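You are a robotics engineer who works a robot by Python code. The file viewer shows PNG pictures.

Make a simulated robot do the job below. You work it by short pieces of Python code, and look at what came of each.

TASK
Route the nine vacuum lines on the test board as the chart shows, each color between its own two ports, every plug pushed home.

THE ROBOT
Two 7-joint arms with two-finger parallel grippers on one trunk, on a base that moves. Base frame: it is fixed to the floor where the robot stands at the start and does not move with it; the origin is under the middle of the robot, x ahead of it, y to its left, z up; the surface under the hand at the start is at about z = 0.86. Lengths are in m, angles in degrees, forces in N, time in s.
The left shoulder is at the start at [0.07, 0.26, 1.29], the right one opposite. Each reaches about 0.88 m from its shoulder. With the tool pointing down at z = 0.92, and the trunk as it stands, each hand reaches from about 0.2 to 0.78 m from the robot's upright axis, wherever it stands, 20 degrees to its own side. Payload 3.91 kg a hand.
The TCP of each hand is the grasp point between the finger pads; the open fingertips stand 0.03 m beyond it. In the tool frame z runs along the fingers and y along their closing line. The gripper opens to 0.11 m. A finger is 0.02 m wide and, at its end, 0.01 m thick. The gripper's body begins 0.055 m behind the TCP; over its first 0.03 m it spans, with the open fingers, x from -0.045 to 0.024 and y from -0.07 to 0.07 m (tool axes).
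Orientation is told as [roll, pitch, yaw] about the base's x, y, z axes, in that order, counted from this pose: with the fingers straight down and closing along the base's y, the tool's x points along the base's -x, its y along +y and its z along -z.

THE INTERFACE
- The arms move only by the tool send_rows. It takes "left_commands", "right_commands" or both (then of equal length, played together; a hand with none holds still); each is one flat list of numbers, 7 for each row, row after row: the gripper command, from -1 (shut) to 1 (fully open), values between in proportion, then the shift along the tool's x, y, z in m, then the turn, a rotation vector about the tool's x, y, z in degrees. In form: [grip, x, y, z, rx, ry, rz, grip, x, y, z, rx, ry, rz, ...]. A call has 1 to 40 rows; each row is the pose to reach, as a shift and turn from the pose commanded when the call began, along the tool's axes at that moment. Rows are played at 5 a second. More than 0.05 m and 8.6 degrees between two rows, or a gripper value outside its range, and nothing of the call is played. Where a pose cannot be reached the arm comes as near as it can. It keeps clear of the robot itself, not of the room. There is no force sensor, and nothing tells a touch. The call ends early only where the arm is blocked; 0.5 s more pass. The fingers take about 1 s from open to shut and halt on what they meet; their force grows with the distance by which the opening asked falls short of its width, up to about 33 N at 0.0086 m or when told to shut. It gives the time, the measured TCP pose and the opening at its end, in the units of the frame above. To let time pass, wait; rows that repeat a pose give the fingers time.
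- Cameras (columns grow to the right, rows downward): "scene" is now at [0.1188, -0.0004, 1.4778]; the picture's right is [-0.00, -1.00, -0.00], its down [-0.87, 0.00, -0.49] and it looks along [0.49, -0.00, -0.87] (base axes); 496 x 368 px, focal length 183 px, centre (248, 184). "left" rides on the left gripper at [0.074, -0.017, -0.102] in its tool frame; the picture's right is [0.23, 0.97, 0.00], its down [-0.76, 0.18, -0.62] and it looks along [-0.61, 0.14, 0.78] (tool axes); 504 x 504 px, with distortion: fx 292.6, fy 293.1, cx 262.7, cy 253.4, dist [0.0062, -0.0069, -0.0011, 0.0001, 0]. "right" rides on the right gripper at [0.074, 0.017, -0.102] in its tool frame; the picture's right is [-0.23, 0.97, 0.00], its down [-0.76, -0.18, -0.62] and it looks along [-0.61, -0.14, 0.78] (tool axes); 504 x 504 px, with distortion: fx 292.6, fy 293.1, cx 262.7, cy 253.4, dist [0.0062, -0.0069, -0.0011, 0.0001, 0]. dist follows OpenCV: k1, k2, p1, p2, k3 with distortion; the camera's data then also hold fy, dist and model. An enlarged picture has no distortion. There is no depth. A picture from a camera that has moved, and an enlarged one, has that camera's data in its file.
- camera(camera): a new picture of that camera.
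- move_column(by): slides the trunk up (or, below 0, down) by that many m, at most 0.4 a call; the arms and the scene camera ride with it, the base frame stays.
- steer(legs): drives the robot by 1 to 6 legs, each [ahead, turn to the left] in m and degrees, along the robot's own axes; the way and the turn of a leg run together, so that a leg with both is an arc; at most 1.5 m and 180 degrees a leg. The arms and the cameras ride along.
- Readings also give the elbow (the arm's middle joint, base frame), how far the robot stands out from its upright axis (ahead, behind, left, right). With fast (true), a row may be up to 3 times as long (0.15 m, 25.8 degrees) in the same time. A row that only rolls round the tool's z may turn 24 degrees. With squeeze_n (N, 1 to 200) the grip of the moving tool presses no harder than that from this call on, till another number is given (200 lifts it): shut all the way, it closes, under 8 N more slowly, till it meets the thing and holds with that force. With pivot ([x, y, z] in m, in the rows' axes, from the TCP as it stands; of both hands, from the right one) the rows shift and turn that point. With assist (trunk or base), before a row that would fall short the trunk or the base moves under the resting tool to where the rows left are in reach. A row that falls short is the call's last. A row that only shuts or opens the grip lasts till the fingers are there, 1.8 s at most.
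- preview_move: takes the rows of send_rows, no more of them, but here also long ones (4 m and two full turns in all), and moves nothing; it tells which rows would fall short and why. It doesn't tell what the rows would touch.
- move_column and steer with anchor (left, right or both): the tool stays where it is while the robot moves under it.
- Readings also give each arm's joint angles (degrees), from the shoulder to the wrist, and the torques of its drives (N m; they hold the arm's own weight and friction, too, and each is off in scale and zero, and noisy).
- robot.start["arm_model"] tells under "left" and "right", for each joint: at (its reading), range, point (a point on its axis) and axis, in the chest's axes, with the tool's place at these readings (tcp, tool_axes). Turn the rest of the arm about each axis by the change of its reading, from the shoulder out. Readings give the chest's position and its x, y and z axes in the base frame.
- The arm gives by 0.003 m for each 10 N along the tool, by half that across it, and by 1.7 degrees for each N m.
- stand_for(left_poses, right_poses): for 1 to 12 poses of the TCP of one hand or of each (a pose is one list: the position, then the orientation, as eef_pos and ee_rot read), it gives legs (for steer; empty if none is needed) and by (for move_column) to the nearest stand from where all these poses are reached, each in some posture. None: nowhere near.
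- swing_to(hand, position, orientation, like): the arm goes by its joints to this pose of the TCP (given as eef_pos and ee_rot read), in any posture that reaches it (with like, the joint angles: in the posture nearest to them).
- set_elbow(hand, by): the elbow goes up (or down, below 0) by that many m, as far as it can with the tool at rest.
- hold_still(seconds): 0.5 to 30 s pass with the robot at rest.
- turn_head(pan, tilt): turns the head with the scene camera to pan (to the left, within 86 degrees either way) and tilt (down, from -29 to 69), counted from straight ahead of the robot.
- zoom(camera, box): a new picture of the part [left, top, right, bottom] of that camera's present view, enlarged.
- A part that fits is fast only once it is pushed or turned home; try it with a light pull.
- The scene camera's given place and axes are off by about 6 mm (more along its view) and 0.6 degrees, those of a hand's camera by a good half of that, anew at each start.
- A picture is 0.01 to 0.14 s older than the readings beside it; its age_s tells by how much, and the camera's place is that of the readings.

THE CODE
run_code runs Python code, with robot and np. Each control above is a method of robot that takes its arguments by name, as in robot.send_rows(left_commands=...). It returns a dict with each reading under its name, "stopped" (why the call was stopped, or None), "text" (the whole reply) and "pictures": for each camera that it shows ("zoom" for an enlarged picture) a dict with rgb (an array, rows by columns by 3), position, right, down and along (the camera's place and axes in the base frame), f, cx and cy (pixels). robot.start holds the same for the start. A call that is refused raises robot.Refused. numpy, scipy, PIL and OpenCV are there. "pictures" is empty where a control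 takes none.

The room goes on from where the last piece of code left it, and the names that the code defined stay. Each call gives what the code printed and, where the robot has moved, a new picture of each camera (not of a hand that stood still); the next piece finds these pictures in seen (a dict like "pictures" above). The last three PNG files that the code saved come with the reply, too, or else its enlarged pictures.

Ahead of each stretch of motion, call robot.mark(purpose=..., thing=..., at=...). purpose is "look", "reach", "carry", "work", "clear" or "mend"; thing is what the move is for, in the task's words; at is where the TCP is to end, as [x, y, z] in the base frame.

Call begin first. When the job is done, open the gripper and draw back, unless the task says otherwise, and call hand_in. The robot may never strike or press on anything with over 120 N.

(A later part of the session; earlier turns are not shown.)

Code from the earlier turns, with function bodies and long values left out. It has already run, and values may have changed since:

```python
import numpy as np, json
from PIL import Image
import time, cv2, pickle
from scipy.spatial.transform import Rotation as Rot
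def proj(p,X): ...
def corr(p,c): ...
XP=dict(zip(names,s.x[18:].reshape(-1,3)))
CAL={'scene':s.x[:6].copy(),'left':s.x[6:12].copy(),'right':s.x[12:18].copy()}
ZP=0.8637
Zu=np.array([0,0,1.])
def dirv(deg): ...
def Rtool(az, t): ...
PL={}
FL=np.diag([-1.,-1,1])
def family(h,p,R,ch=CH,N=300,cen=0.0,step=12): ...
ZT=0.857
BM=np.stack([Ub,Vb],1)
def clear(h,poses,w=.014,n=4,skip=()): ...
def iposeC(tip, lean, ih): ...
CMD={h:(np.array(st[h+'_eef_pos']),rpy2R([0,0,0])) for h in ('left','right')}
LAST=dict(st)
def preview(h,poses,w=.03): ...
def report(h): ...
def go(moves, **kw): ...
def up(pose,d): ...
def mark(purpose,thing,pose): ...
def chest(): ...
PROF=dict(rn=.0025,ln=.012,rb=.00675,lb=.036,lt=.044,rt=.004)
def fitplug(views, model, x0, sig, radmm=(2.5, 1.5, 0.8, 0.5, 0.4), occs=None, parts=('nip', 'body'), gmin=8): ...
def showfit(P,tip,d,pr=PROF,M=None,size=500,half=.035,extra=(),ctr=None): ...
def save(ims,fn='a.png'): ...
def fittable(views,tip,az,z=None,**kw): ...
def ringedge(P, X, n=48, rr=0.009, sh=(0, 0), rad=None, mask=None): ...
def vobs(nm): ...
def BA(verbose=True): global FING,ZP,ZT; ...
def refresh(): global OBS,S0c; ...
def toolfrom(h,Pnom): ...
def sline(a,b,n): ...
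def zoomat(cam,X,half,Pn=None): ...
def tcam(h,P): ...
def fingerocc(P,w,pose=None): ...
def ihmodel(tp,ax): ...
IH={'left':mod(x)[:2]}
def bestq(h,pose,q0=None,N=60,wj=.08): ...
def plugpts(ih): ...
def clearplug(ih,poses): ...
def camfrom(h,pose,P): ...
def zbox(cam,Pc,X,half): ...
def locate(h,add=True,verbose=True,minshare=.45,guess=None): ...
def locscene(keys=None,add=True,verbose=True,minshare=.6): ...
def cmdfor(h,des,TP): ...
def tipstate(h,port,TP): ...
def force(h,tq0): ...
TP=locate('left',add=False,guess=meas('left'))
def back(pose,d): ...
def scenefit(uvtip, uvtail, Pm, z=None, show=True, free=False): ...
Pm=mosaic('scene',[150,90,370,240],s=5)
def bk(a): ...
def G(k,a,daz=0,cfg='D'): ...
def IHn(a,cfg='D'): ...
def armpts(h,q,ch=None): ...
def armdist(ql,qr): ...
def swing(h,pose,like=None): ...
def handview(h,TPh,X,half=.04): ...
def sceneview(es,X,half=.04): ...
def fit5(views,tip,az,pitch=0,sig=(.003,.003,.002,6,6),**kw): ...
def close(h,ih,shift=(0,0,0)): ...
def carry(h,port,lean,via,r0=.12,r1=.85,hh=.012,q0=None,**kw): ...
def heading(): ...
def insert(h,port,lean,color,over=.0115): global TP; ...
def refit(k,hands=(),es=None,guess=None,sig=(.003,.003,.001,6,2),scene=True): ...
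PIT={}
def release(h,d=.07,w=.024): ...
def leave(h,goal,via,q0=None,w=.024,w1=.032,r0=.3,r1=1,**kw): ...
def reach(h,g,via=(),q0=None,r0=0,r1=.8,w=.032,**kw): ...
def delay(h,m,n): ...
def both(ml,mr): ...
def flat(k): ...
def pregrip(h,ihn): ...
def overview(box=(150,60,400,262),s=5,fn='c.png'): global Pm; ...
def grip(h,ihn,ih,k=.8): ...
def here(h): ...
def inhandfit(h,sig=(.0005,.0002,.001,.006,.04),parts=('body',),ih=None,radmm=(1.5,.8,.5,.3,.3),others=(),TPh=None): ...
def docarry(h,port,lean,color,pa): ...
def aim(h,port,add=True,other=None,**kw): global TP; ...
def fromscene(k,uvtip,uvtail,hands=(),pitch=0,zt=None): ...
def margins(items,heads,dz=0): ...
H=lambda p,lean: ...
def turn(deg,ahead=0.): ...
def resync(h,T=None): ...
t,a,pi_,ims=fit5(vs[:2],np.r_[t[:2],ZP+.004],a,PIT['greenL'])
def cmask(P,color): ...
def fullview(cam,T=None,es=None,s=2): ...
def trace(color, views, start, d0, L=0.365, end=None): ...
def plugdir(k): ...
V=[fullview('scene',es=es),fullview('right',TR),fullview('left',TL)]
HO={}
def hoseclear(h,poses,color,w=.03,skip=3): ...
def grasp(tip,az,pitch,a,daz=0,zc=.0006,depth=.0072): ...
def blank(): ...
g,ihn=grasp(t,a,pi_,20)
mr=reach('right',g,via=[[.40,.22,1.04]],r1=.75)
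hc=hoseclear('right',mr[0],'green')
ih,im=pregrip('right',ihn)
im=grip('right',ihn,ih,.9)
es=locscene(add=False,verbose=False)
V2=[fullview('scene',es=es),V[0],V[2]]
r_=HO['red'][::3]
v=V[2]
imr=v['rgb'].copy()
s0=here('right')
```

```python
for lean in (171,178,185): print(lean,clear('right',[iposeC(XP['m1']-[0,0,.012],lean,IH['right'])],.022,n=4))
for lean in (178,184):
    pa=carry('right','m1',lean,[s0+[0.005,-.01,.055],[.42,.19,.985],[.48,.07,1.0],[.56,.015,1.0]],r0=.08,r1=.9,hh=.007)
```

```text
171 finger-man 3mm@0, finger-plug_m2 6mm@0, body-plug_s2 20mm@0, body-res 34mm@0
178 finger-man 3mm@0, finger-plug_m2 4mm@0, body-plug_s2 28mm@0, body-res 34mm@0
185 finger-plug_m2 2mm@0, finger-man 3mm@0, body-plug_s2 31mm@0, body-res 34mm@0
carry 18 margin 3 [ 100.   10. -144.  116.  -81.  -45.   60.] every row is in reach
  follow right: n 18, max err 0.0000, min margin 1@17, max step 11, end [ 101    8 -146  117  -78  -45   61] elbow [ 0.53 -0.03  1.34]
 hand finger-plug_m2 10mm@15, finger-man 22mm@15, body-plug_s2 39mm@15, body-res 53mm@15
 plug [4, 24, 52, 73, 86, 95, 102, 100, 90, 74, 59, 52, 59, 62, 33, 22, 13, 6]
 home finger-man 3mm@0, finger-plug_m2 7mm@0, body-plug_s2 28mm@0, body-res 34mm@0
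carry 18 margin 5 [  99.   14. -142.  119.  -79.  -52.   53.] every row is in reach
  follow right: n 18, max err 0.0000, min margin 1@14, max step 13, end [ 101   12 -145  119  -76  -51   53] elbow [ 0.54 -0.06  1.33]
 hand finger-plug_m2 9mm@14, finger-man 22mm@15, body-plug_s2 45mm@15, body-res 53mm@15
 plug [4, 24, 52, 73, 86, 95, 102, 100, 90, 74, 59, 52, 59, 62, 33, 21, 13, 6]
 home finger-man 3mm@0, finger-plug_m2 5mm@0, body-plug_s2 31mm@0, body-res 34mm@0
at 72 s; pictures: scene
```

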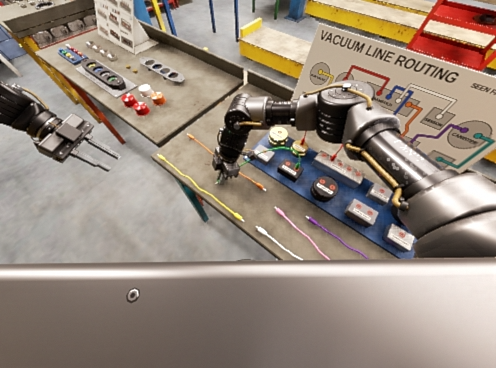

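```python
def fam(h,pose,dz=0,head=None,step=20):
    ch=chest()[0]+[0,0,dz];hd=heading() if head is None else head;Rb=Rot.from_euler('z',hd,degrees=True).as_matrix()
    family(h,Rb.T@(pose[0]-ch)+ch,Rb.T@pose[1],ch,step=step)
ip=iposeC(XP['m1']-[0,0,.012],180,IH['right'])
for dz in (0,.07,.12): print(dz);fam('right',ip,dz)
items=[('yellowR','left',grasp(*flat('yellowR'),45)[0]),('s1@160','left',H('s1',160)),('yL','right',grasp(np.array([.35,.37,ZP]),145,-20,22)[0]),('egrR@185','right',H('egr',185)),('tealN','right',grasp(*flat('tealN'),35)[0]),('tank@230','right',H('tank',230)),('tank@260','right',H('tank',260)),('tealF','right',grasp(*flat('tealF'),45)[0]),('c2@260','right',H('c2',260))]
for dz in (0,.07,.12): margins(items,(30,),dz)
```

```text
0
   2 [  20   14   -8  115  -82 -103  -64] elbow [ 0.22 -0.34  0.95]
   4 [ 16 -19  -3 115  80 -49 115] elbow [ 0.2  -0.14  0.96]
   15 [  21   23  -20  116  -62 -100  -70] elbow [ 0.22 -0.4   0.97]
   16 [ 23  31 -33 117 -40 -99 -78] elbow [ 0.23 -0.44  0.99]
   17 [ 29  37 -48 118 -17 -98 -87] elbow [ 0.24 -0.47  1.03]
   18 [ 36  41 -63 118   4 -97 -95] elbow [ 0.26 -0.49  1.05]
   17 [  47   43  -84  118   29  -98 -105] elbow [ 0.29 -0.5   1.09]
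   16 [  58   42 -102  117   51  -99 -114] elbow [ 0.32 -0.49  1.12]
   11 [  68   37 -120  115   73 -102 -121] elbow [ 0.36 -0.47  1.16]
   4 [  97   11 -143  115  -80  -49   57] elbow [ 0.44 -0.31  1.31]
0.07
   16 [  8  -7 -14 105  68 -51 146] elbow [ 0.15 -0.21  0.99]
   11 [ 35  33 -52 105 -73 -92 -30] elbow [ 0.27 -0.45  1.1 ]
   25 [ 36  38 -60 107 -48 -90 -47] elbow [ 0.27 -0.47  1.11]
   26 [ 38  40 -68 109 -24 -89 -63] elbow [ 0.27 -0.48  1.13]
   26 [ 41  42 -79 109   2 -89 -80] elbow [ 0.27 -0.49  1.14]
   25 [ 45  41 -90 108  29 -90 -98] elbow [ 0.29 -0.49  1.15]
   25 [  48   39  -99  107   50  -90 -113] elbow [ 0.3  -0.47  1.15]
   8 [  52   35 -108  104   76  -92 -131] elbow [ 0.32 -0.45  1.15]
   7 [  86   13 -140  104  -77  -56   49] elbow [ 0.44 -0.33  1.31]
0.12
   13 [  4 -10  -7  98  51 -44 158] elbow [ 0.13 -0.19  1.04]
   7 [  20   24  -60   95   74  -68 -165] elbow [ 0.21 -0.39  1.08]
   14 [  31   31  -81   96   70  -78 -143] elbow [ 0.25 -0.43  1.12]
   33 [  40   36  -92   99   50  -82 -115] elbow [ 0.28 -0.46  1.16]
   31 [ 43  39 -93 101  27 -84 -93] elbow [ 0.28 -0.47  1.18]
   31 [ 45  40 -91 101   7 -84 -75] elbow [ 0.29 -0.48  1.19]
   31 [ 48  39 -88 101 -28 -84 -45] elbow [ 0.3  -0.47  1.2 ]
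   33 [ 51  36 -88  99 -50 -82 -24] elbow [ 0.32 -0.46  1.21]
   18 [ 57  33 -95  96 -66 -80  -3] elbow [ 0.35 -0.44  1.22]
   10 [  66   27 -111   95  -74  -73   17] elbow [ 0.38 -0.41  1.26]
   12 [  77   17 -135   96  -71  -62   36] elbow [ 0.42 -0.35  1.31]
30: yellowR 34; s1@160 26; yL 14; egrR@185 22; tealN 29; tank@230 17; tank@260 29; tealF 53; c2@260 42; 
30: yellowR 37; s1@160 26; yL 11; egrR@185 34; tealN 23; tank@230 26; tank@260 38; tealF 53; c2@260 47; 
30: yellowR 38; s1@160 25; yL 6; egrR@185 35; tealN 27; tank@230 35; tank@260 38; tealF 49; c2@260 42;
at 72 s; pictures: none, as the robot has not moved
```

```python
def column(by):
    z0=LAST['chest position'][2];r=robot.move_column(by=float(by));LAST.update(r)
    for h in CMD: CMD[h]=up(CMD[h],by);report(h)
    print('chest',z0,'->',r['chest position'][2],r['stopped'])
mark('carry','green line plug to manifold port 1',iposeC(XP['m1']-[0,0,.012],180,IH['right']))
column(.11)
s0=here('right');print(s0)
pa=carry('right','m1',180,[[.42,.19,1.0],[.48,.07,1.005],[.56,.015,1.0]],r0=0,r1=.88,hh=.007,q0=[51,36,-88,99,-50,-82,-24])
```

```text
left t 74.2 pos [0.1828 0.5451 1.1884] err mm [ 1.8  0.8 -1.3] deg [0.08 0.1  0.02] open 0.0321 q [ 114   68 -124  103  -60   46   26] chest z 1.3983 stopped None
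right t 74.2 pos [0.3724 0.3171 1.0048] err mm [ 0.4  1.4 -1.8] deg [-0.11 -0.16  0.15] open 0.0117 q [  80   -4 -104   73  -59    6   52] chest z 1.3983 stopped None
chest 1.2902 -> 1.3983 None
[0.36494394 0.32058241 0.98314466]
carry 18 margin 28 [ 42.  38. -70. 104. -48. -87. -39.] every row is in reach
  follow right: n 18, max err 0.0000, min margin 1@13, max step 11, end [  82   15 -138  101  -76  -59   45] elbow [ 0.54 -0.07  1.33]
 hand finger-plug_m2 10mm@15, finger-man 22mm@15, body-plug_s2 41mm@15, body-res 53mm@15
 plug [109, 112, 116, 120, 122, 115, 107, 90, 77, 65, 55, 56, 62, 60, 33, 22, 12, 6]
 home finger-man 3mm@0, finger-plug_m2 6mm@0, body-plug_s2 30mm@0, body-res 34mm@0
at 74 s; pictures: scene, right, left
```

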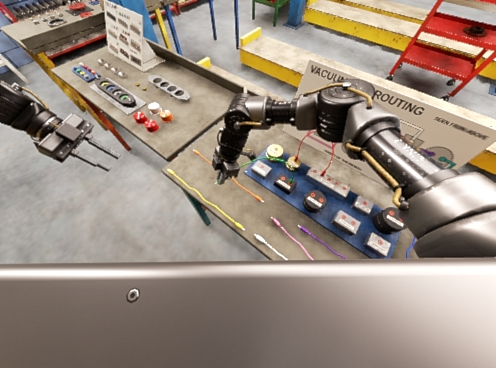

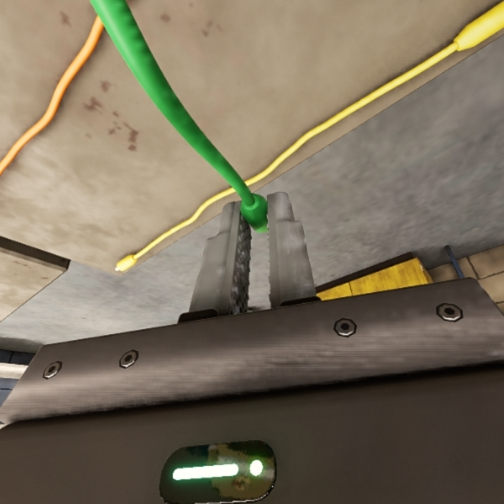

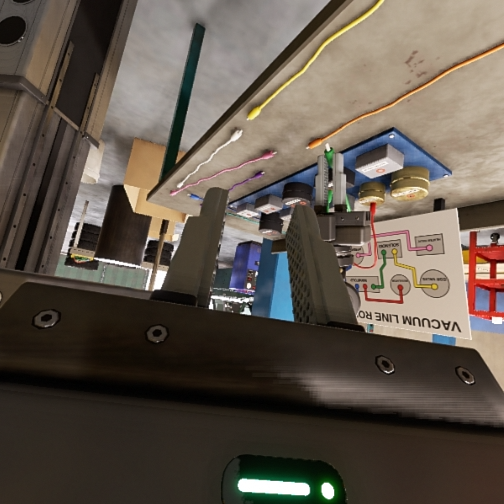

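```python
for h in CMD: CMD[h]=up(CMD[h],-.0018)
pa=carry('right','m1',182,[[.43,.19,.985],[.50,.075,.995],[.57,.015,.995]],r0=0,r1=.97,hh=.007,q0=[51,36,-88,99,-50,-82,-24])
txt=preview('right',pa+[up(pa[-1],-.015),up(pa[-1],-.031)],0);print(txt)
assert txt.startswith('every')
docarry('right','m1',182,'green',pa);aim('right','m1',other='scene')
```

```text
carry 17 margin 30 [ 45.  39. -75. 104. -53. -85. -32.] every row is in reach
  follow right: n 17, max err 0.0000, min margin 5@15, max step 9, end [  78   21 -128  101  -78  -64   36] elbow [ 0.55 -0.11  1.31]
 hand finger-plug_m2 9mm@13, finger-man 22mm@14, body-plug_s2 43mm@14, body-res 53mm@14
 plug [106, 106, 107, 107, 106, 94, 84, 66, 50, 39, 45, 60, 52, 30, 21, 13, 6]
 home finger-man 3mm@0, finger-plug_m2 6mm@0, body-plug_s2 31mm@0, body-res 34mm@0
every row is in reach
right t 78.1 pos [0.6146 0.0145 0.9678] err mm [ 0.3 -1.2  2.1] deg [-0.08 -0.29  0.05] open 0.0117 q [  79   20 -131  102  -77  -64   38] chest z 1.4005 stopped None
locate right true-cmd mm [-1.22 -0.77  2.43] deg [-0.05  0.02  0.08] ports {'reg': (np.float64(0.68), np.float64(0.981), 0.2), 'm2': (np.float64(0.65), np.float64(0.98), 0.1), 'm3': (np.float64(1.0), np.float64(0.98), 0.3), 'm4': (np.float64(1.0), np.float64(0.981), 0.2)}
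inhand change axial,y,e2 [ 0.38 -0.08 -0.21] tilt [-0.02  0.44] sd [0.35 0.05 0.13] [0.13 0.15]
tip-port mm [-1.23 -0.69  9.05] axis tilt deg [-0.47 -0.05]
at 78 s; pictures: scene, right, a.png
```

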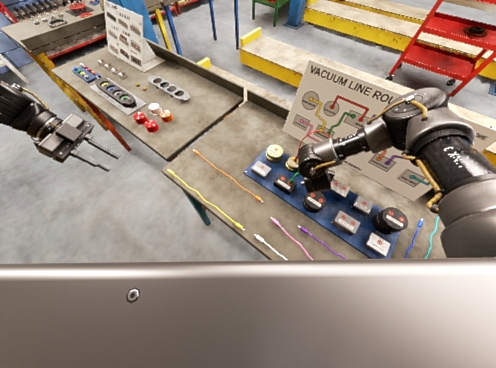

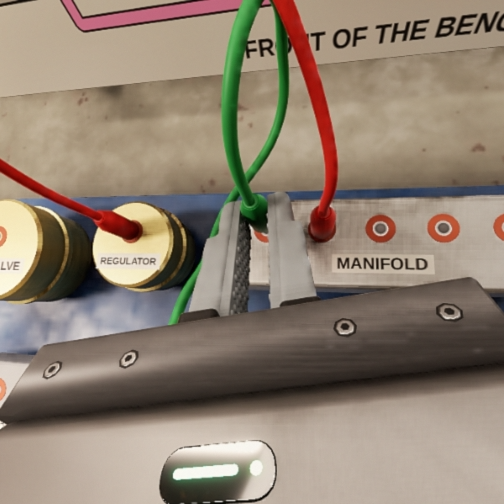

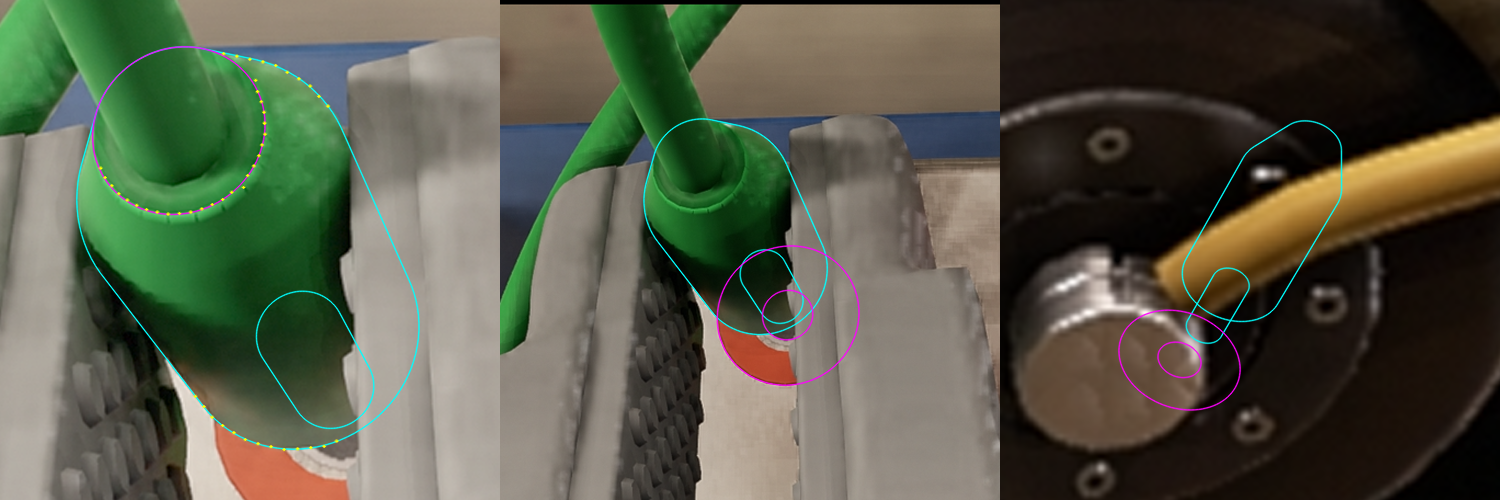

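```python
TL=locate('left',add=False)
vl=handview('left',TL,XP['m1']+[-.02,.02,.06],.14);vr=fullview('right',TP,s=2)
Image.fromarray(cv2.resize(vl['rgb'][::-1,::-1],None,fx=2,fy=2,interpolation=cv2.INTER_CUBIC)).save('a.png')
es=locscene(add=False,verbose=False);vs_=sceneview(es,XP['m1']+[-.02,.02,.06],.16)
Image.fromarray(cv2.resize(vs_['rgb'],None,fx=2,fy=2,interpolation=cv2.INTER_CUBIC)).save('b.png')
```

```text
no ports seen
at 78 s; pictures: a.png, b.png
```

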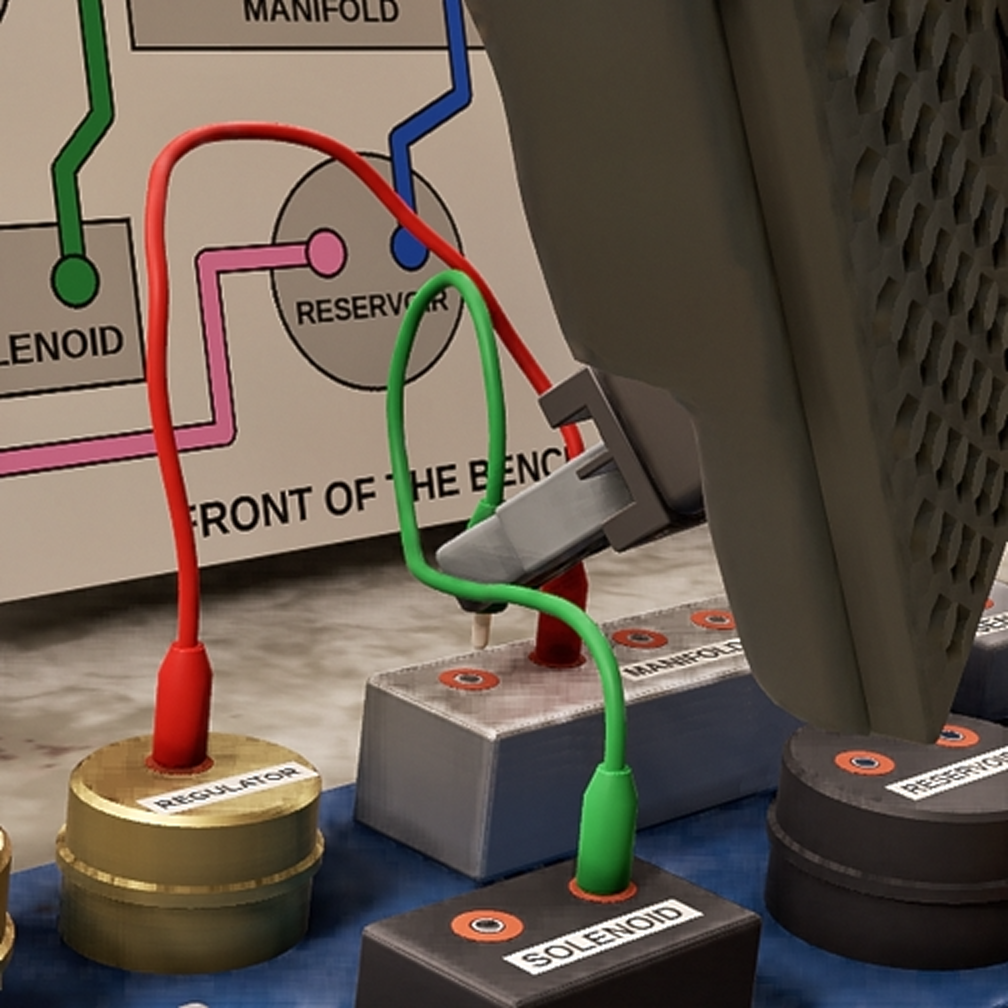

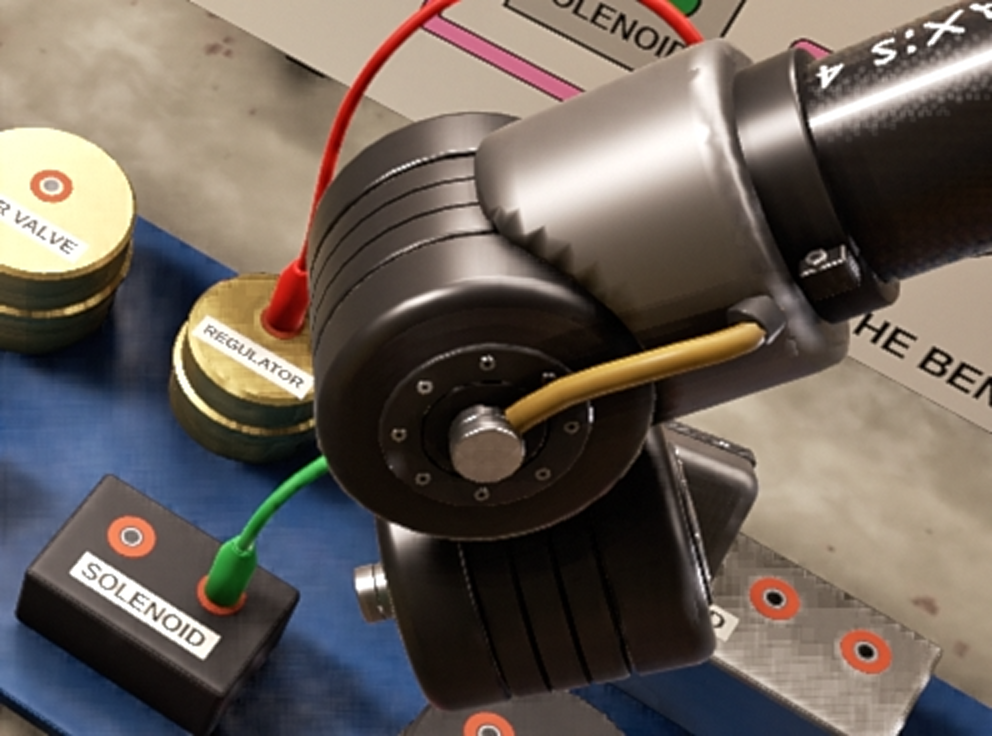

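```python
print(insert('right','m1',182,'green'))
vl=handview('left',TL,XP['m1']+[0,0,.02],.05);Image.fromarray(vl['rgb'][::-1,::-1]).save('a.png')
```

```text
right t 80.0 pos [0.6146 0.0157 0.9451] err mm [-0.6 -0.7 12.4] deg [-0.   -1.42 -0.01] open 0.0117 q [  75   21 -128   97  -72  -68   30] chest z 1.3999 stopped None
tip-port mm [  0.68   0.3  -13.19] axis tilt deg [1.43 0.11]
force [-4.5 -5.8 24.7]
right t 80.7 pos [0.6159 0.0149 0.9458] err mm [ 0.7 -1.5 -1.1] deg [0.06 0.28 0.15] open 0.0117 q [  76   22 -128   98  -72  -67   29] chest z 1.3984 stopped None
locate right true-cmd mm [-0.56 -0.64 -1.1 ] deg [0.02 0.03 0.02] ports {'reg': (np.float64(0.65), np.float64(0.993), 0.1), 'm2': (np.float64(0.65), np.float64(0.996), 0.2), 'm3': (np.float64(1.0), np.float64(0.997), 0.3), 'm4': (np.float64(1.0), np.float64(0.999), 0.2)}
inhand change axial,y,e2 [ 0.21 -0.04 -0.05] tilt [-0.01  0.13] sd [0.33 0.05 0.12] [0.11 0.13]
tip-port mm [  0.42   0.29 -13.35] axis tilt deg [-0.43  0.12]
force [ 1.1  0.6 -5.9]
True
at 81 s; pictures: scene, right, a.png
```

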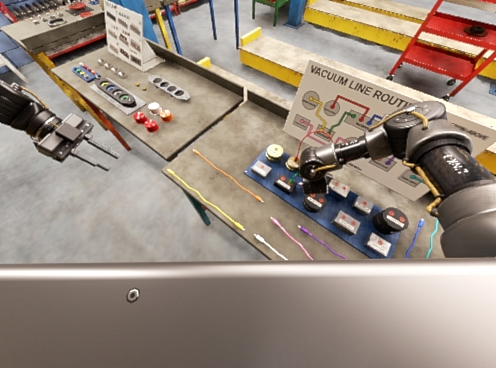

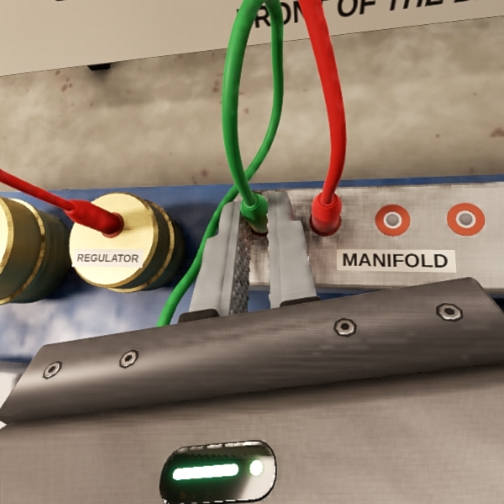

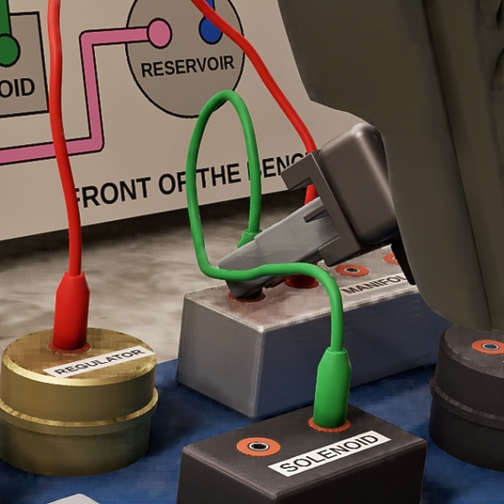

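```python
inhandfit.__defaults__=((.00015,.0002,.001,.006,.04),)+inhandfit.__defaults__[1:]
def close(h,ih,shift=(0,0,0)):
    go({h:([up(CMD[h],np.array(shift,float))],0.)})
    tp,ax=ih;tp=tp-.7*CMD[h][1].T@np.array(shift,float);c=tp-.027*ax;c[1]=0;ax=ax*[1,0,1];ax/=np.linalg.norm(ax)
    IH[h]=(c+.027*ax,ax);ih,im=inhandfit(h,sig=(.00025,.0003,.001,.01,.04),radmm=(1.2,.8,.5,.3,.3));IH[h]=ih;return im
def refit1(k,pitch=0):
    global Pm
    Pm=robot.camera(camera='scene')['pictures']['scene'];es=locscene(add=False,verbose=False);Pc=corr(corr(Pm,es),CAL['scene']);t,a=PL[k]
    v=sceneview(es,t-.02*dirv(a));t,a,M=fittable([v],t,a);print(k,t.round(4),round(a,1),'moved mm',((t-PL[k][0])*1000).round(1));PL[k]=(t,a);PIT[k]=0
    return showfit(v,t,dirv(a),M=M,size=400)
save([refit1('yellowR')])
g,ihn=grasp(*flat('yellowR'),45)
wr=(np.array([.53,-.09,1.12]),Rtool(128,35)@FL)
mr=leave('right',wr,[],q0=[85,50,-95,115,-55,20,55],w=.021,r0=.25)
ml=delay('left',reach('left',g,via=[[.25,.30,1.02]],q0=[50,30,-90,105,-35,-15,45]),6);both(ml,mr)
```

```text
yellowR [0.2717 0.1626 0.867 ] -98.8 moved mm [0.1 0.2 0.4]
leave right 20 margin 30 [  99.   70. -113.  114.  -54.   25.   39.] every row is in reach
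  follow right: n 20, max err 0.0000, min margin 0@3, max step 17, end [  98   70 -113  114  -54   25   39] elbow [ 0.5  -0.41  1.41]
  finger-plug_m2 22mm@0, finger-plug_m1 29mm@0, finger-man 32mm@0, finger-res 52mm@1
reach left 17 margin 32 [ 54.  22. -96.  86. -52.  11.  17.] every row is in reach
  follow left: n 17, max err 0.0000, min margin 24@0, max step 5, end [  58   22 -103   87  -46   14   21] elbow [0.14 0.51 1.2 ]
  finger-table 52mm@13, cam-table 84mm@13, body-table 102mm@13, wrist-table 133mm@13 | finger-table 1mm@0, cam-table 33mm@0, body-table 51mm@0, wrist-table 82mm@0
arms apart 0.336 @ 19
at 81 s; pictures: scene, a.png
```

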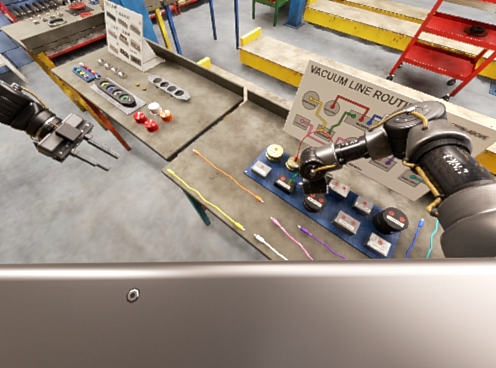

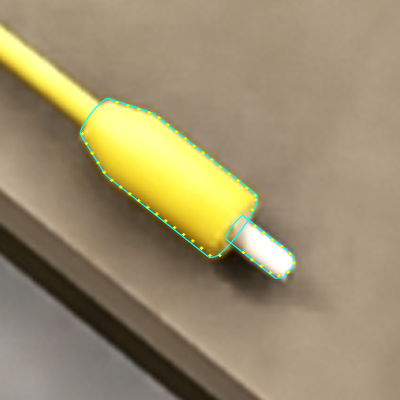

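```python
report('left')
CMD['left']=up(CMD['left'],.0015)
ml=delay('left',reach('left',g,via=[[.25,.30,1.02]],q0=[50,30,-90,105,-35,-15,45]),6)
mark('reach','yellow line, right plug (the other hand lets go of green)',g)
go({'left':ml[:2],'right':mr[:2]})
ih,im=pregrip('left',ihn);save([im]);overview((150,90,440,262),4)
```

```text
left t 80.7 pos [0.1824 0.5442 1.191 ] err mm [ 1.4 -0.1  3.1] deg [0.08 0.1  0.12] open 0.0321 q [ 115   68 -124  103  -60   46   26] chest z 1.3984 stopped None
reach left 17 margin 31 [ 54.  22. -95.  86. -53.  11.  17.] every row is in reach
  follow left: n 17, max err 0.0000, min margin 24@0, max step 5, end [  58   22 -103   87  -46   14   21] elbow [0.14 0.51 1.2 ]
  finger-table 52mm@13, cam-table 85mm@13, body-table 102mm@13, wrist-table 133mm@13 | finger-table 1mm@0, cam-table 33mm@0, body-table 51mm@0, wrist-table 82mm@0
left t 85.9 pos [0.2783 0.2052 0.8881] err mm [-0.1 -0.3 -1. ] deg [-0.07  0.22 -0.31] open 0.0321 q [  66   19 -120   88  -30   18   28] chest z 1.4031 stopped None
right t 85.9 pos [ 0.531  -0.0897  1.1214] err mm [1.  0.3 1.4] deg [-0.03 -0.13  0.14] open 0.0317 q [ 100   69 -117  113  -52   25   39] chest z 1.4031 stopped None
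inhand change axial,y,e2 [ 0.53  0.69 -0.35] tilt [ 0.35 -0.21] sd [0.26 0.03 0.07] [0.08 0.12]
at 86 s; pictures: scene, right, left, a.png, c.png
```

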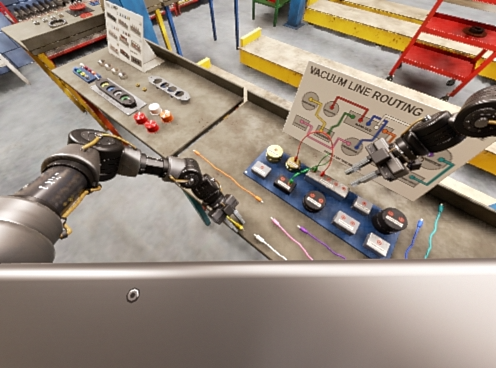

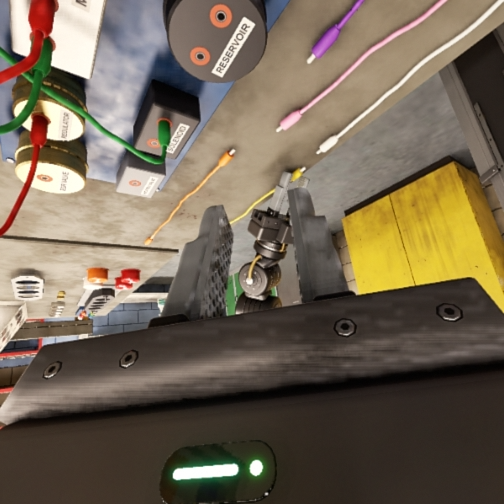

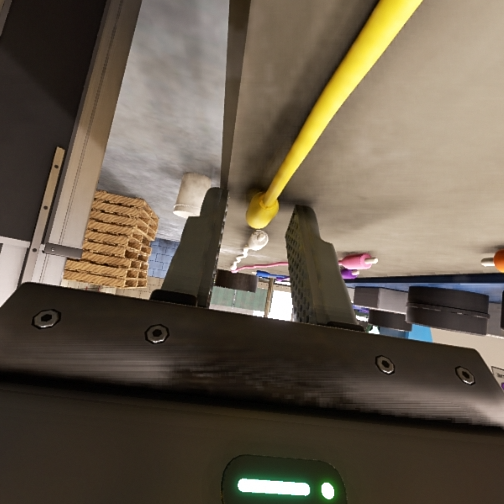

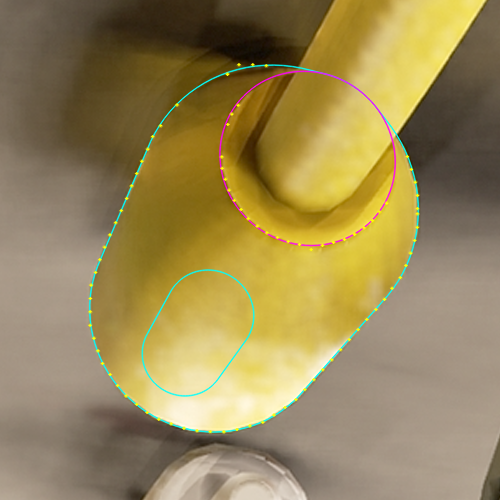

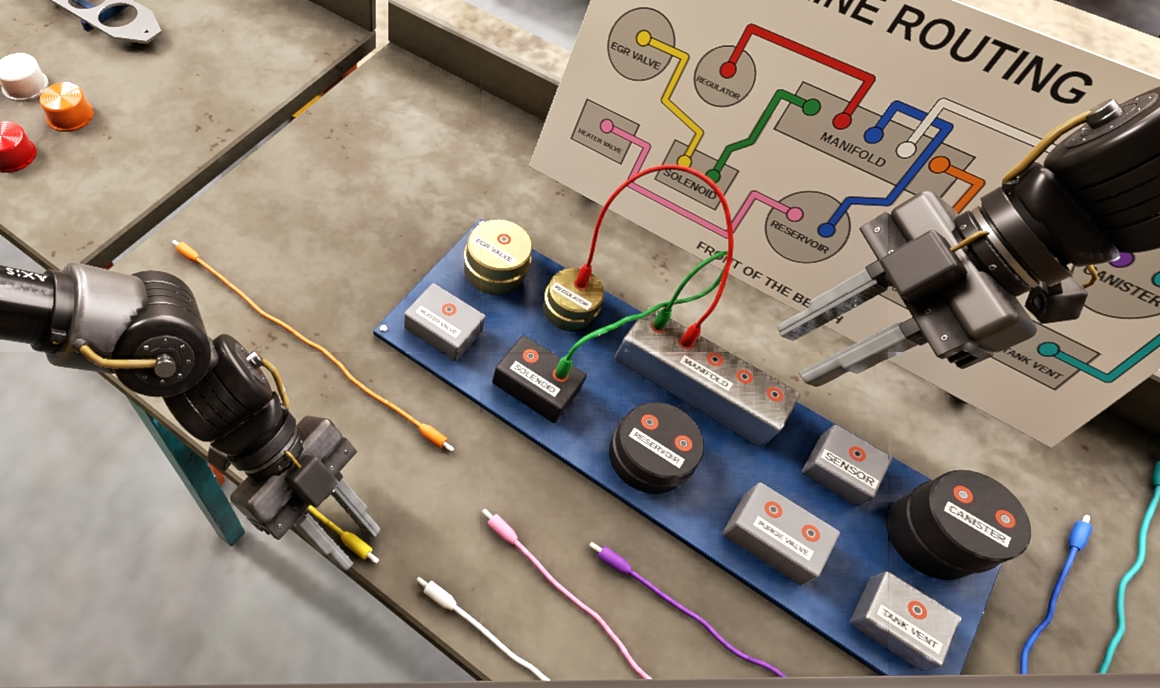

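```python
im=grip('left',ihn,ih);save([im])
s0=here('left')
pa=carry('left','s1',168,[s0+[.015,-.02,.05],[.42,.115,.975]],r0=.2,r1=.9,hh=.007,q0=[60,20,-90,90,-40,-50,-70])
txt=preview('left',pa+[up(pa[-1],-.015),up(pa[-1],-.031)],0);print(txt);assert txt.startswith('every')
print(clear('left',[up(pa[-1],-.019)],.024))
docarry('left','s1',168,'yellow',pa);aim('left','s1',other='right')
```

```text
shift mm [ 0.5 -0.5 -0.3]
left t 86.7 pos [0.2787 0.2052 0.8879] err mm [-0.1  0.2 -0.9] deg [-0.07  0.22 -0.31] open 0.0121 q [  66   19 -120   88  -30   18   28] chest z 1.4031 stopped None
inhand change axial,y,e2 [ 0.07 -0.13  0.36] tilt [ 0.03 -0.08] sd [0.24 0.04 0.06] [0.12 0.11]
carry 22 margin 24 [  50.    1.  -89.   81.  -20.  -50. -102.] every row is in reach
  follow left: n 22, max err 0.0000, min margin 23@20, max step 8, end [ 57   0 -99  81 -21 -47 -89] elbow [0.22 0.39 1.2 ]
 hand finger-plug_s2 14mm@19, finger-sol 23mm@19, finger-table 52mm@0, finger-heat 54mm@19
 plug [6, 24, 51, 62, 70, 77, 82, 87, 91, 93, 94, 94, 89, 78, 64, 51, 40, 28, 26, 26, 13, 6]
 home finger-sol 3mm@0, finger-plug_s2 13mm@0, finger-board 40mm@0, finger-heat 48mm@0
every row is in reach
finger-sol 4mm@0, finger-plug_s2 9mm@0, finger-board 41mm@0, finger-heat 43mm@0
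left t 91.5 pos [0.5193 0.1276 0.9573] err mm [ 1.9 -0.6  0.1] deg [0.11 0.29 0.1 ] open 0.0121 q [  74   -8 -123   81  -19  -41  -60] chest z 1.4003 stopped None
locate left true-cmd mm [-0.5   0.73 -0.96] deg [0.22 0.19 0.12] ports {'reg': (np.float64(0.69), np.float64(1.006), 0.8), 'm1': (np.float64(0.5), np.float64(1.004), 0.1), 'm2': (np.float64(0.69), np.float64(1.005), 0.6), 'm3': (np.float64(0.65), np.float64(1.012), 0.3), 'heat': (np.float64(0.47), np.float64(1.002), 0.3), 's2': (np.float64(0.5), np.float64(1.006), 0.4), 'r1': (np.float64(1.0), np.float64(1.012), 0.1)}
inhand change axial,y,e2 [-0.02  0.03  0.01] tilt [ 0.27 -0.06] sd [0.14 0.03 0.05] [0.12 0.12]
tip-port mm [-0.65  0.78  5.98] axis tilt deg [-0.19 -0.06]
at 92 s; pictures: scene, left, a.png
```

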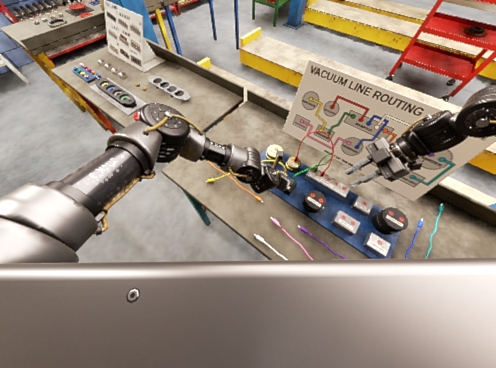

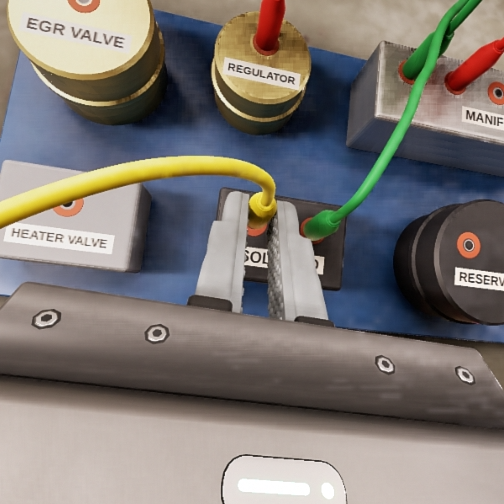

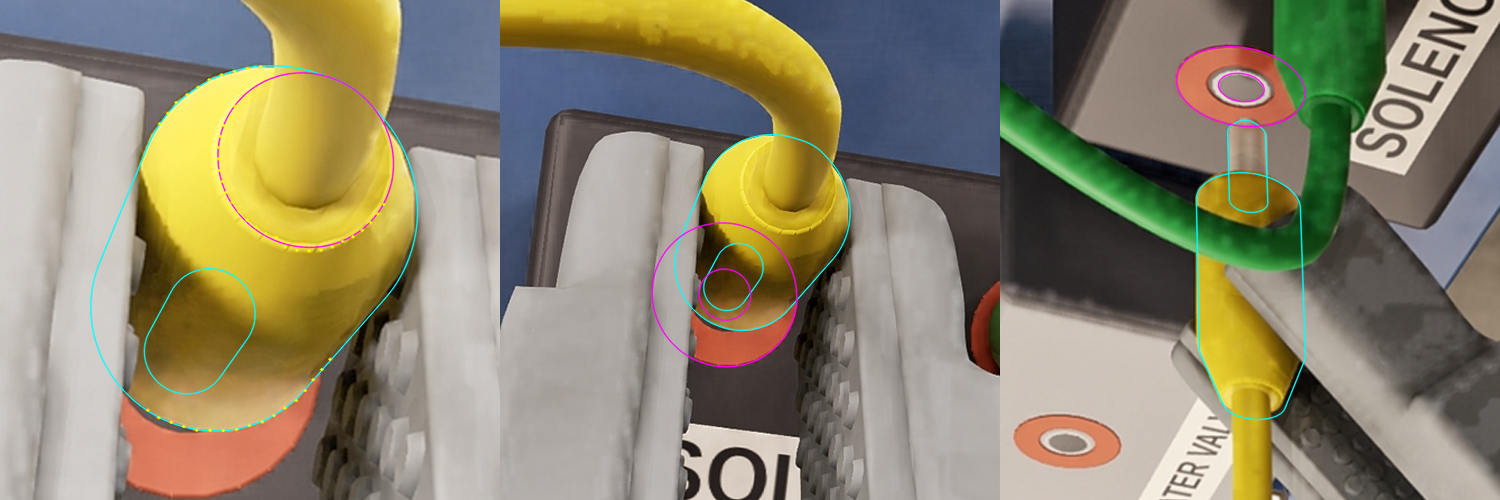

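```python
ok=insert('left','s1',168,'yellow');print(ok);assert ok
wl=(np.array([.24,.56,1.13]),Rtool(290,42)@FL)
ml=leave('left',wl,[[.40,.26,1.07]],q0=[95,65,-110,100,-55,40,22],r0=.2,w=.022)
mark('clear','yellow line at solenoid left port',wl)
go({'left':ml[:2]});overview((150,90,400,262),5)
```

```text
left t 93.7 pos [0.5186 0.1286 0.9376] err mm [ 0.6  1.1 10.1] deg [ 0.01 -1.34  0.35] open 0.0121 q [  70   -7 -123   78  -14  -41  -67] chest z 1.4023 stopped None
tip-port mm [  0.4   -0.04 -11.77] axis tilt deg [ 1.52 -0.14]
force [-1.   2.2 30.9]
left t 94.5 pos [0.5196 0.1262 0.9385] err mm [ 1.6 -1.3 -3.2] deg [0.2  0.15 0.  ] open 0.0121 q [  70   -7 -122   79  -16  -41  -66] chest z 1.4009 stopped None
locate left true-cmd mm [-0.35  0.7  -3.17] deg [ 0.12 -0.06 -0.05] ports {'reg': (np.float64(0.67), np.float64(0.994), 0.0), 'm1': (np.float64(0.58), np.float64(0.995), 0.4), 'm2': (np.float64(0.69), np.float64(0.996), 0.2), 'heat': (np.float64(0.5), np.float64(0.994), 0.1), 's2': (np.float64(0.67), np.float64(0.998), 0.2), 'r1': (np.float64(0.82), np.float64(1.002), 0.1)}
inhand change axial,y,e2 [-0.01  0.03  0.03] tilt [0.03 0.31] sd [0.15 0.03 0.05] [0.12 0.12]
tip-port mm [  0.03  -0.02 -11.67] axis tilt deg [-0.2   0.13]
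force [ 2.5 -1.2 -8.2]
True
leave left 26 margin 29 [  97.   61. -113.   91.  -55.   42.   27.] every row is in reach
  follow left: n 26, max err 0.0000, min margin 17@0, max step 15, end [  91   62 -104   90  -61   40   24] elbow [-0.05  0.64  1.4 ]
  finger-plug_s1 40mm@0, finger-plug_s2 41mm@0, finger-sol 47mm@0, finger-heat 62mm@0
left t 100.6 pos [0.2409 0.5604 1.13  ] err mm [ 0.9  0.4 -0. ] deg [0.07 0.1  0.03] open 0.0313 q [ 83  61 -90  88 -70  37  20] chest z 1.4004 stopped None
at 101 s; pictures: scene, left, c.png
```

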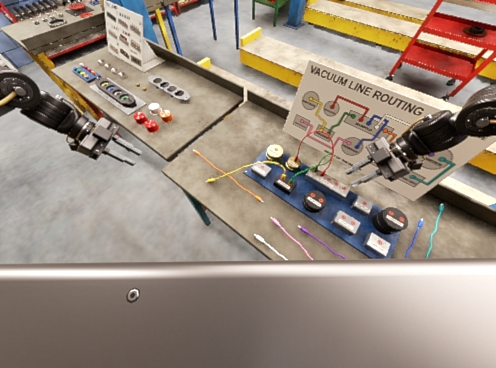

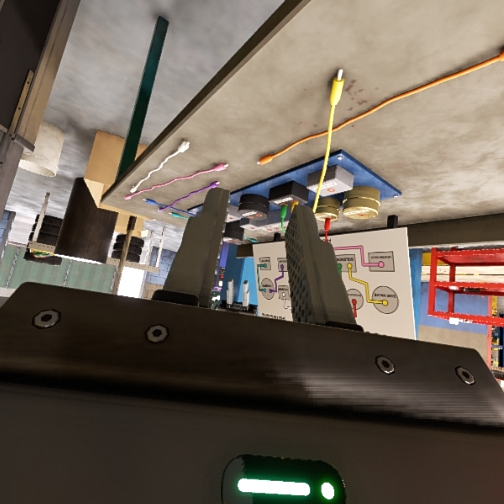

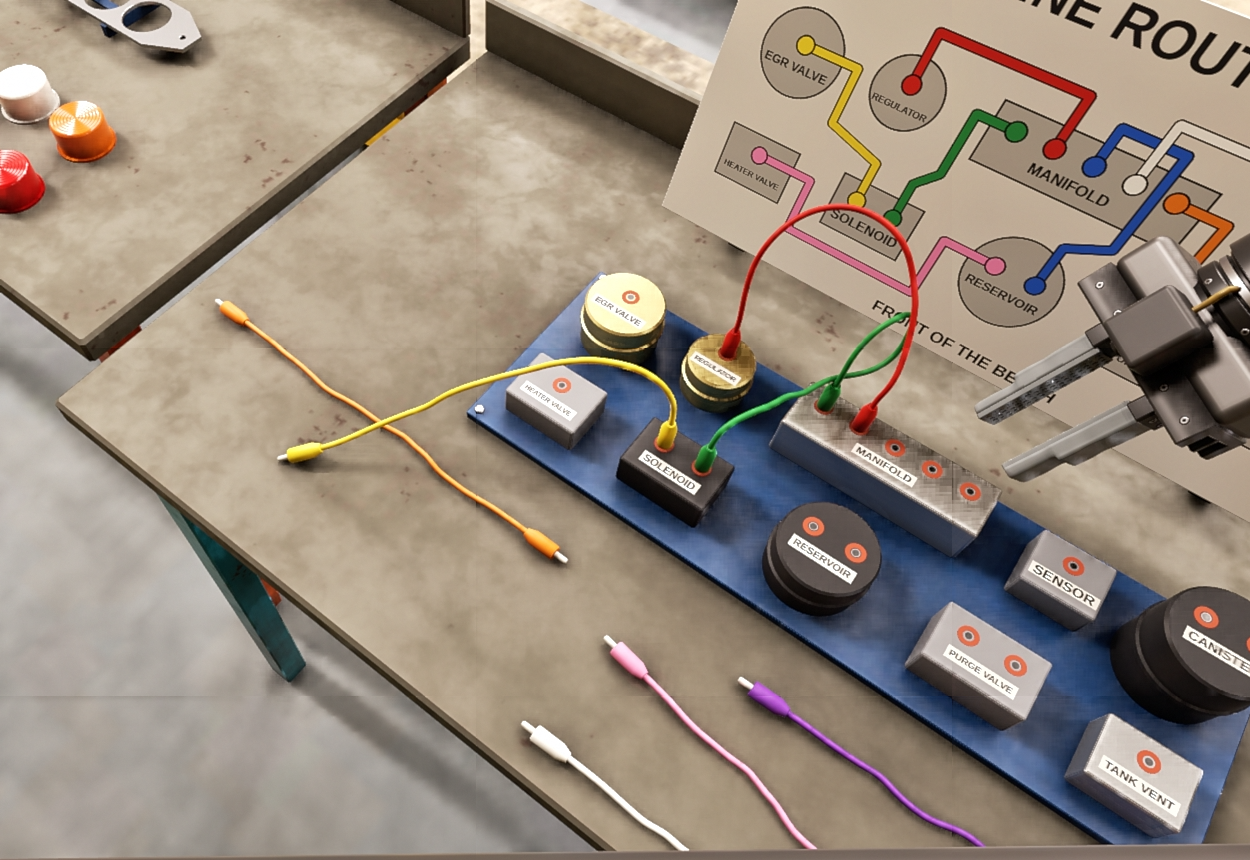

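```python
def seat(port,views):
    mod=lambda x:(XP[port]+x[:3],np.array([x[3],x[4],-1])/np.linalg.norm([x[3],x[4],1]),PROF)
    x,sd,M=fitplug(views,mod,[0,0,-.0121,0,0],[.0002,.0002,.002,.01,.01],parts=('body',),radmm=(1.5,1,.6,.4,.4))
    print(port,'depth mm',round(-x[2]*1000,2),'+-',round(sd[2]*1000,2),'tilt',np.degrees(x[3:]).round(1));return [showfit(v,*mod(x),M,size=300,half=.025,ctr=XP[port]+[0,0,.016]) for v in views]
TR=locate('right');es=locscene()
ims=[]
for k in ('s1','s2','reg','m1','m2'):
    X=XP[k]+[0,0,.016];ims+=seat(k,[sceneview(es,X,.03)])
ims+=seat('s1',[handview('right',TR,XP['s1']+[0,0,.016],.03)])
save(ims,'b.png')
save(fromscene('yellowL',(279,460),(321,448),pitch=-10))
t,a=PL['yellowL']
V=[fullview('scene',es=es),fullview('right',TR),fullview('left',CMD['left'])]
HO['yellow']=trace('yellow',V,t-.0442*plugdir('yellowL'),-plugdir('yellowL'),L=.385,end=XP['s1']+[0,0,.032]);print(HO['yellow'][::4].round(3))
for a_ in (24,30,36):
    g,ihn=grasp(t,a,PIT['yellowL'],a_);print(a_,hoseclear('right',[g],'yellow'),clear('right',[g],.032),bestq('right',g))
```

```text
locate right true-cmd mm [-0.14  0.13  1.25] deg [-0.04 -0.04  0.08] ports {'egr': (np.float64(1.0), np.float64(1.004), 0.6), 'reg': (np.float64(0.57), np.float64(0.999), 0.8), 'm1': (np.float64(0.49), np.float64(0.996), 0.7), 'heat': (np.float64(1.0), np.float64(1.008), 0.5), 's2': (np.float64(0.68), np.float64(1.005), 0.6), 'r1': (np.float64(1.0), np.float64(1.007), 0.2), 'r2': (np.float64(1.0), np.float64(1.005), 0.2)}
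scene fix [ 0.04 -0.08 -0.18  0.01 -0.01  0.01] 17 ports, max res 0.4
s1 depth mm 11.04 +- 0.68 tilt [-0.1  0.1]
s2 depth mm 10.36 +- 0.67 tilt [0.  0.4]
reg depth mm 11.93 +- 0.69 tilt [-0.  -0.2]
m1 depth mm 12.29 +- 0.78 tilt [ 0.1 -0.1]
m2 depth mm 13.06 +- 0.68 tilt [-0. -0.]
s1 depth mm 11.88 +- 0.23 tilt [-0.9  0.7]
plug tip [0.3782 0.4278 0.8624] az 123.9 pitch -19.6 sd [3.0000e-04 2.0000e-04 1.5739e+00 2.0099e+00]
trace yellow cost 382.2
[[0.401 0.393 0.877]
 [0.424 0.365 0.894]
 [0.447 0.338 0.912]
 [0.465 0.309 0.933]
 [0.48  0.282 0.957]
 [0.504 0.254 0.965]
 [0.526 0.226 0.95 ]
 [0.527 0.221 0.915]
 [0.527 0.225 0.876]
 [0.551 0.198 0.874]]
24 {'finger': 25, 'body': 37, 'cam': 11, 'wrist': 57} finger-table 5mm@0, body-table 77mm@0, cam-heat 79mm@0, cam-table 86mm@0 (array([  68.68235817,  -21.98176299, -129.40779657,   31.27426973,
        -33.25844688,   24.46124745,   68.21422171]), np.float64(1.0182370133876084))
30 {'finger': 23, 'body': 29, 'cam': 8, 'wrist': 42} finger-table 5mm@0, cam-heat 64mm@0, body-table 71mm@0, cam-table 73mm@0 (array([  64.89919935,  -17.40531962, -112.66439623,   30.99115867,
        -38.68723559,   18.59745468,   52.93882883]), np.float64(5.5946803769979425))
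36 {'finger': 20, 'body': 21, 'cam': 5, 'wrist': 24} finger-table 4mm@0, cam-heat 50mm@0, cam-table 58mm@0, cam-board 63mm@0 (array([  63.68638496,  -13.3678794 , -110.84027451,   35.12748822,
        -33.37595009,   19.68954646,   52.35849743]), np.float64(9.632120601665953))
at 101 s; pictures: b.png, a.png
```

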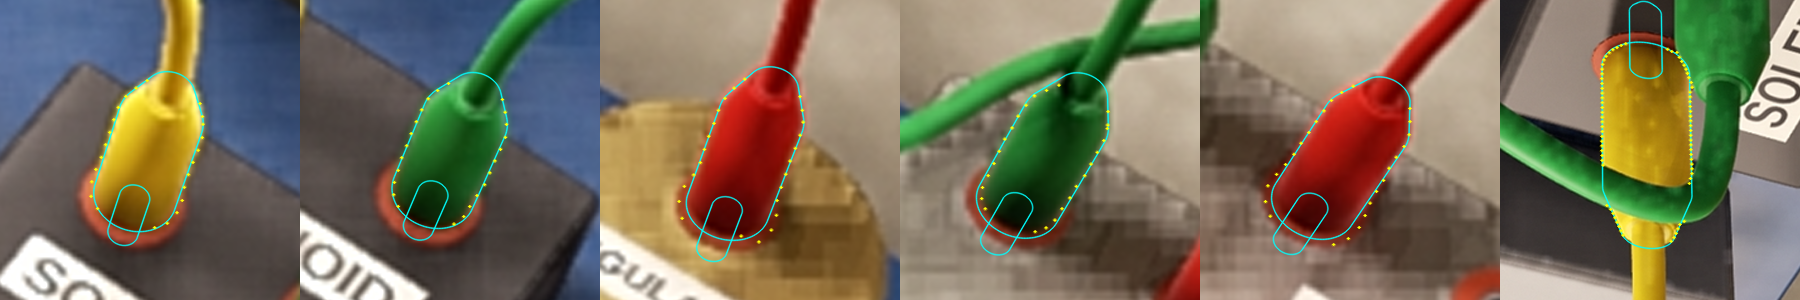

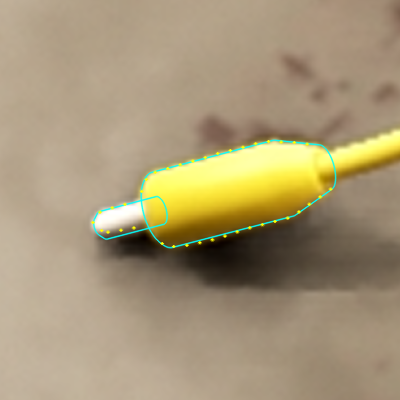

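```python
HO['yellow']=np.r_[HO['yellow'][:22],[[.51,.24,.98],[.52,.21,.99],[.53,.18,.995],[.535,.15,.99],[.538,.13,.975]]]
g,ihn=grasp(t,a,PIT['yellowL'],35)
mr=reach('right',g,via=[[.44,.15,1.08],[.40,.33,1.02]],r1=.75);hc=hoseclear('right',mr[0],'yellow');print(hc)
both(([0],[0],[np.array(LAST['left_joint angles'])]),mr)
assert min(hc.values())>2 and preview('right',mr[0]).startswith('every')
mark('reach','yellow line, free plug',g)
go({'right':mr[:2]})
ih,im=pregrip('right',ihn);save([im])
```

```text
reach right 21 margin 9 [  63.  -14. -109.   34.  -36.   19.   51.] every row is in reach
  follow right: n 21, max err 0.0000, min margin 9@20, max step 11, end [  62  -14 -103   31  -40   17   44] elbow [0.4  0.07 1.23]
  finger-table 55mm@17, cam-heat 89mm@17, wrist-chart 109mm@0, cam-board 110mm@17 | finger-table 4mm@0, cam-heat 52mm@0, cam-table 61mm@0, cam-board 65mm@0
{'finger': 20, 'body': 22, 'cam': 5, 'wrist': 27}
arms apart 0.186 @ 17
right t 105.2 pos [0.399  0.3973 0.896 ] err mm [ 0.3 -0.   1.1] deg [0.04 0.12 0.04] open 0.0317 q [  66  -14 -117   37  -30   21   59] chest z 1.3996 stopped None
inhand change axial,y,e2 [ 0.31 -0.94 -2.6 ] tilt [-0.37 -0.22] sd [0.27 0.05 0.04] [0.11 0.1 ]
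at 105 s; pictures: scene, right, a.png
```

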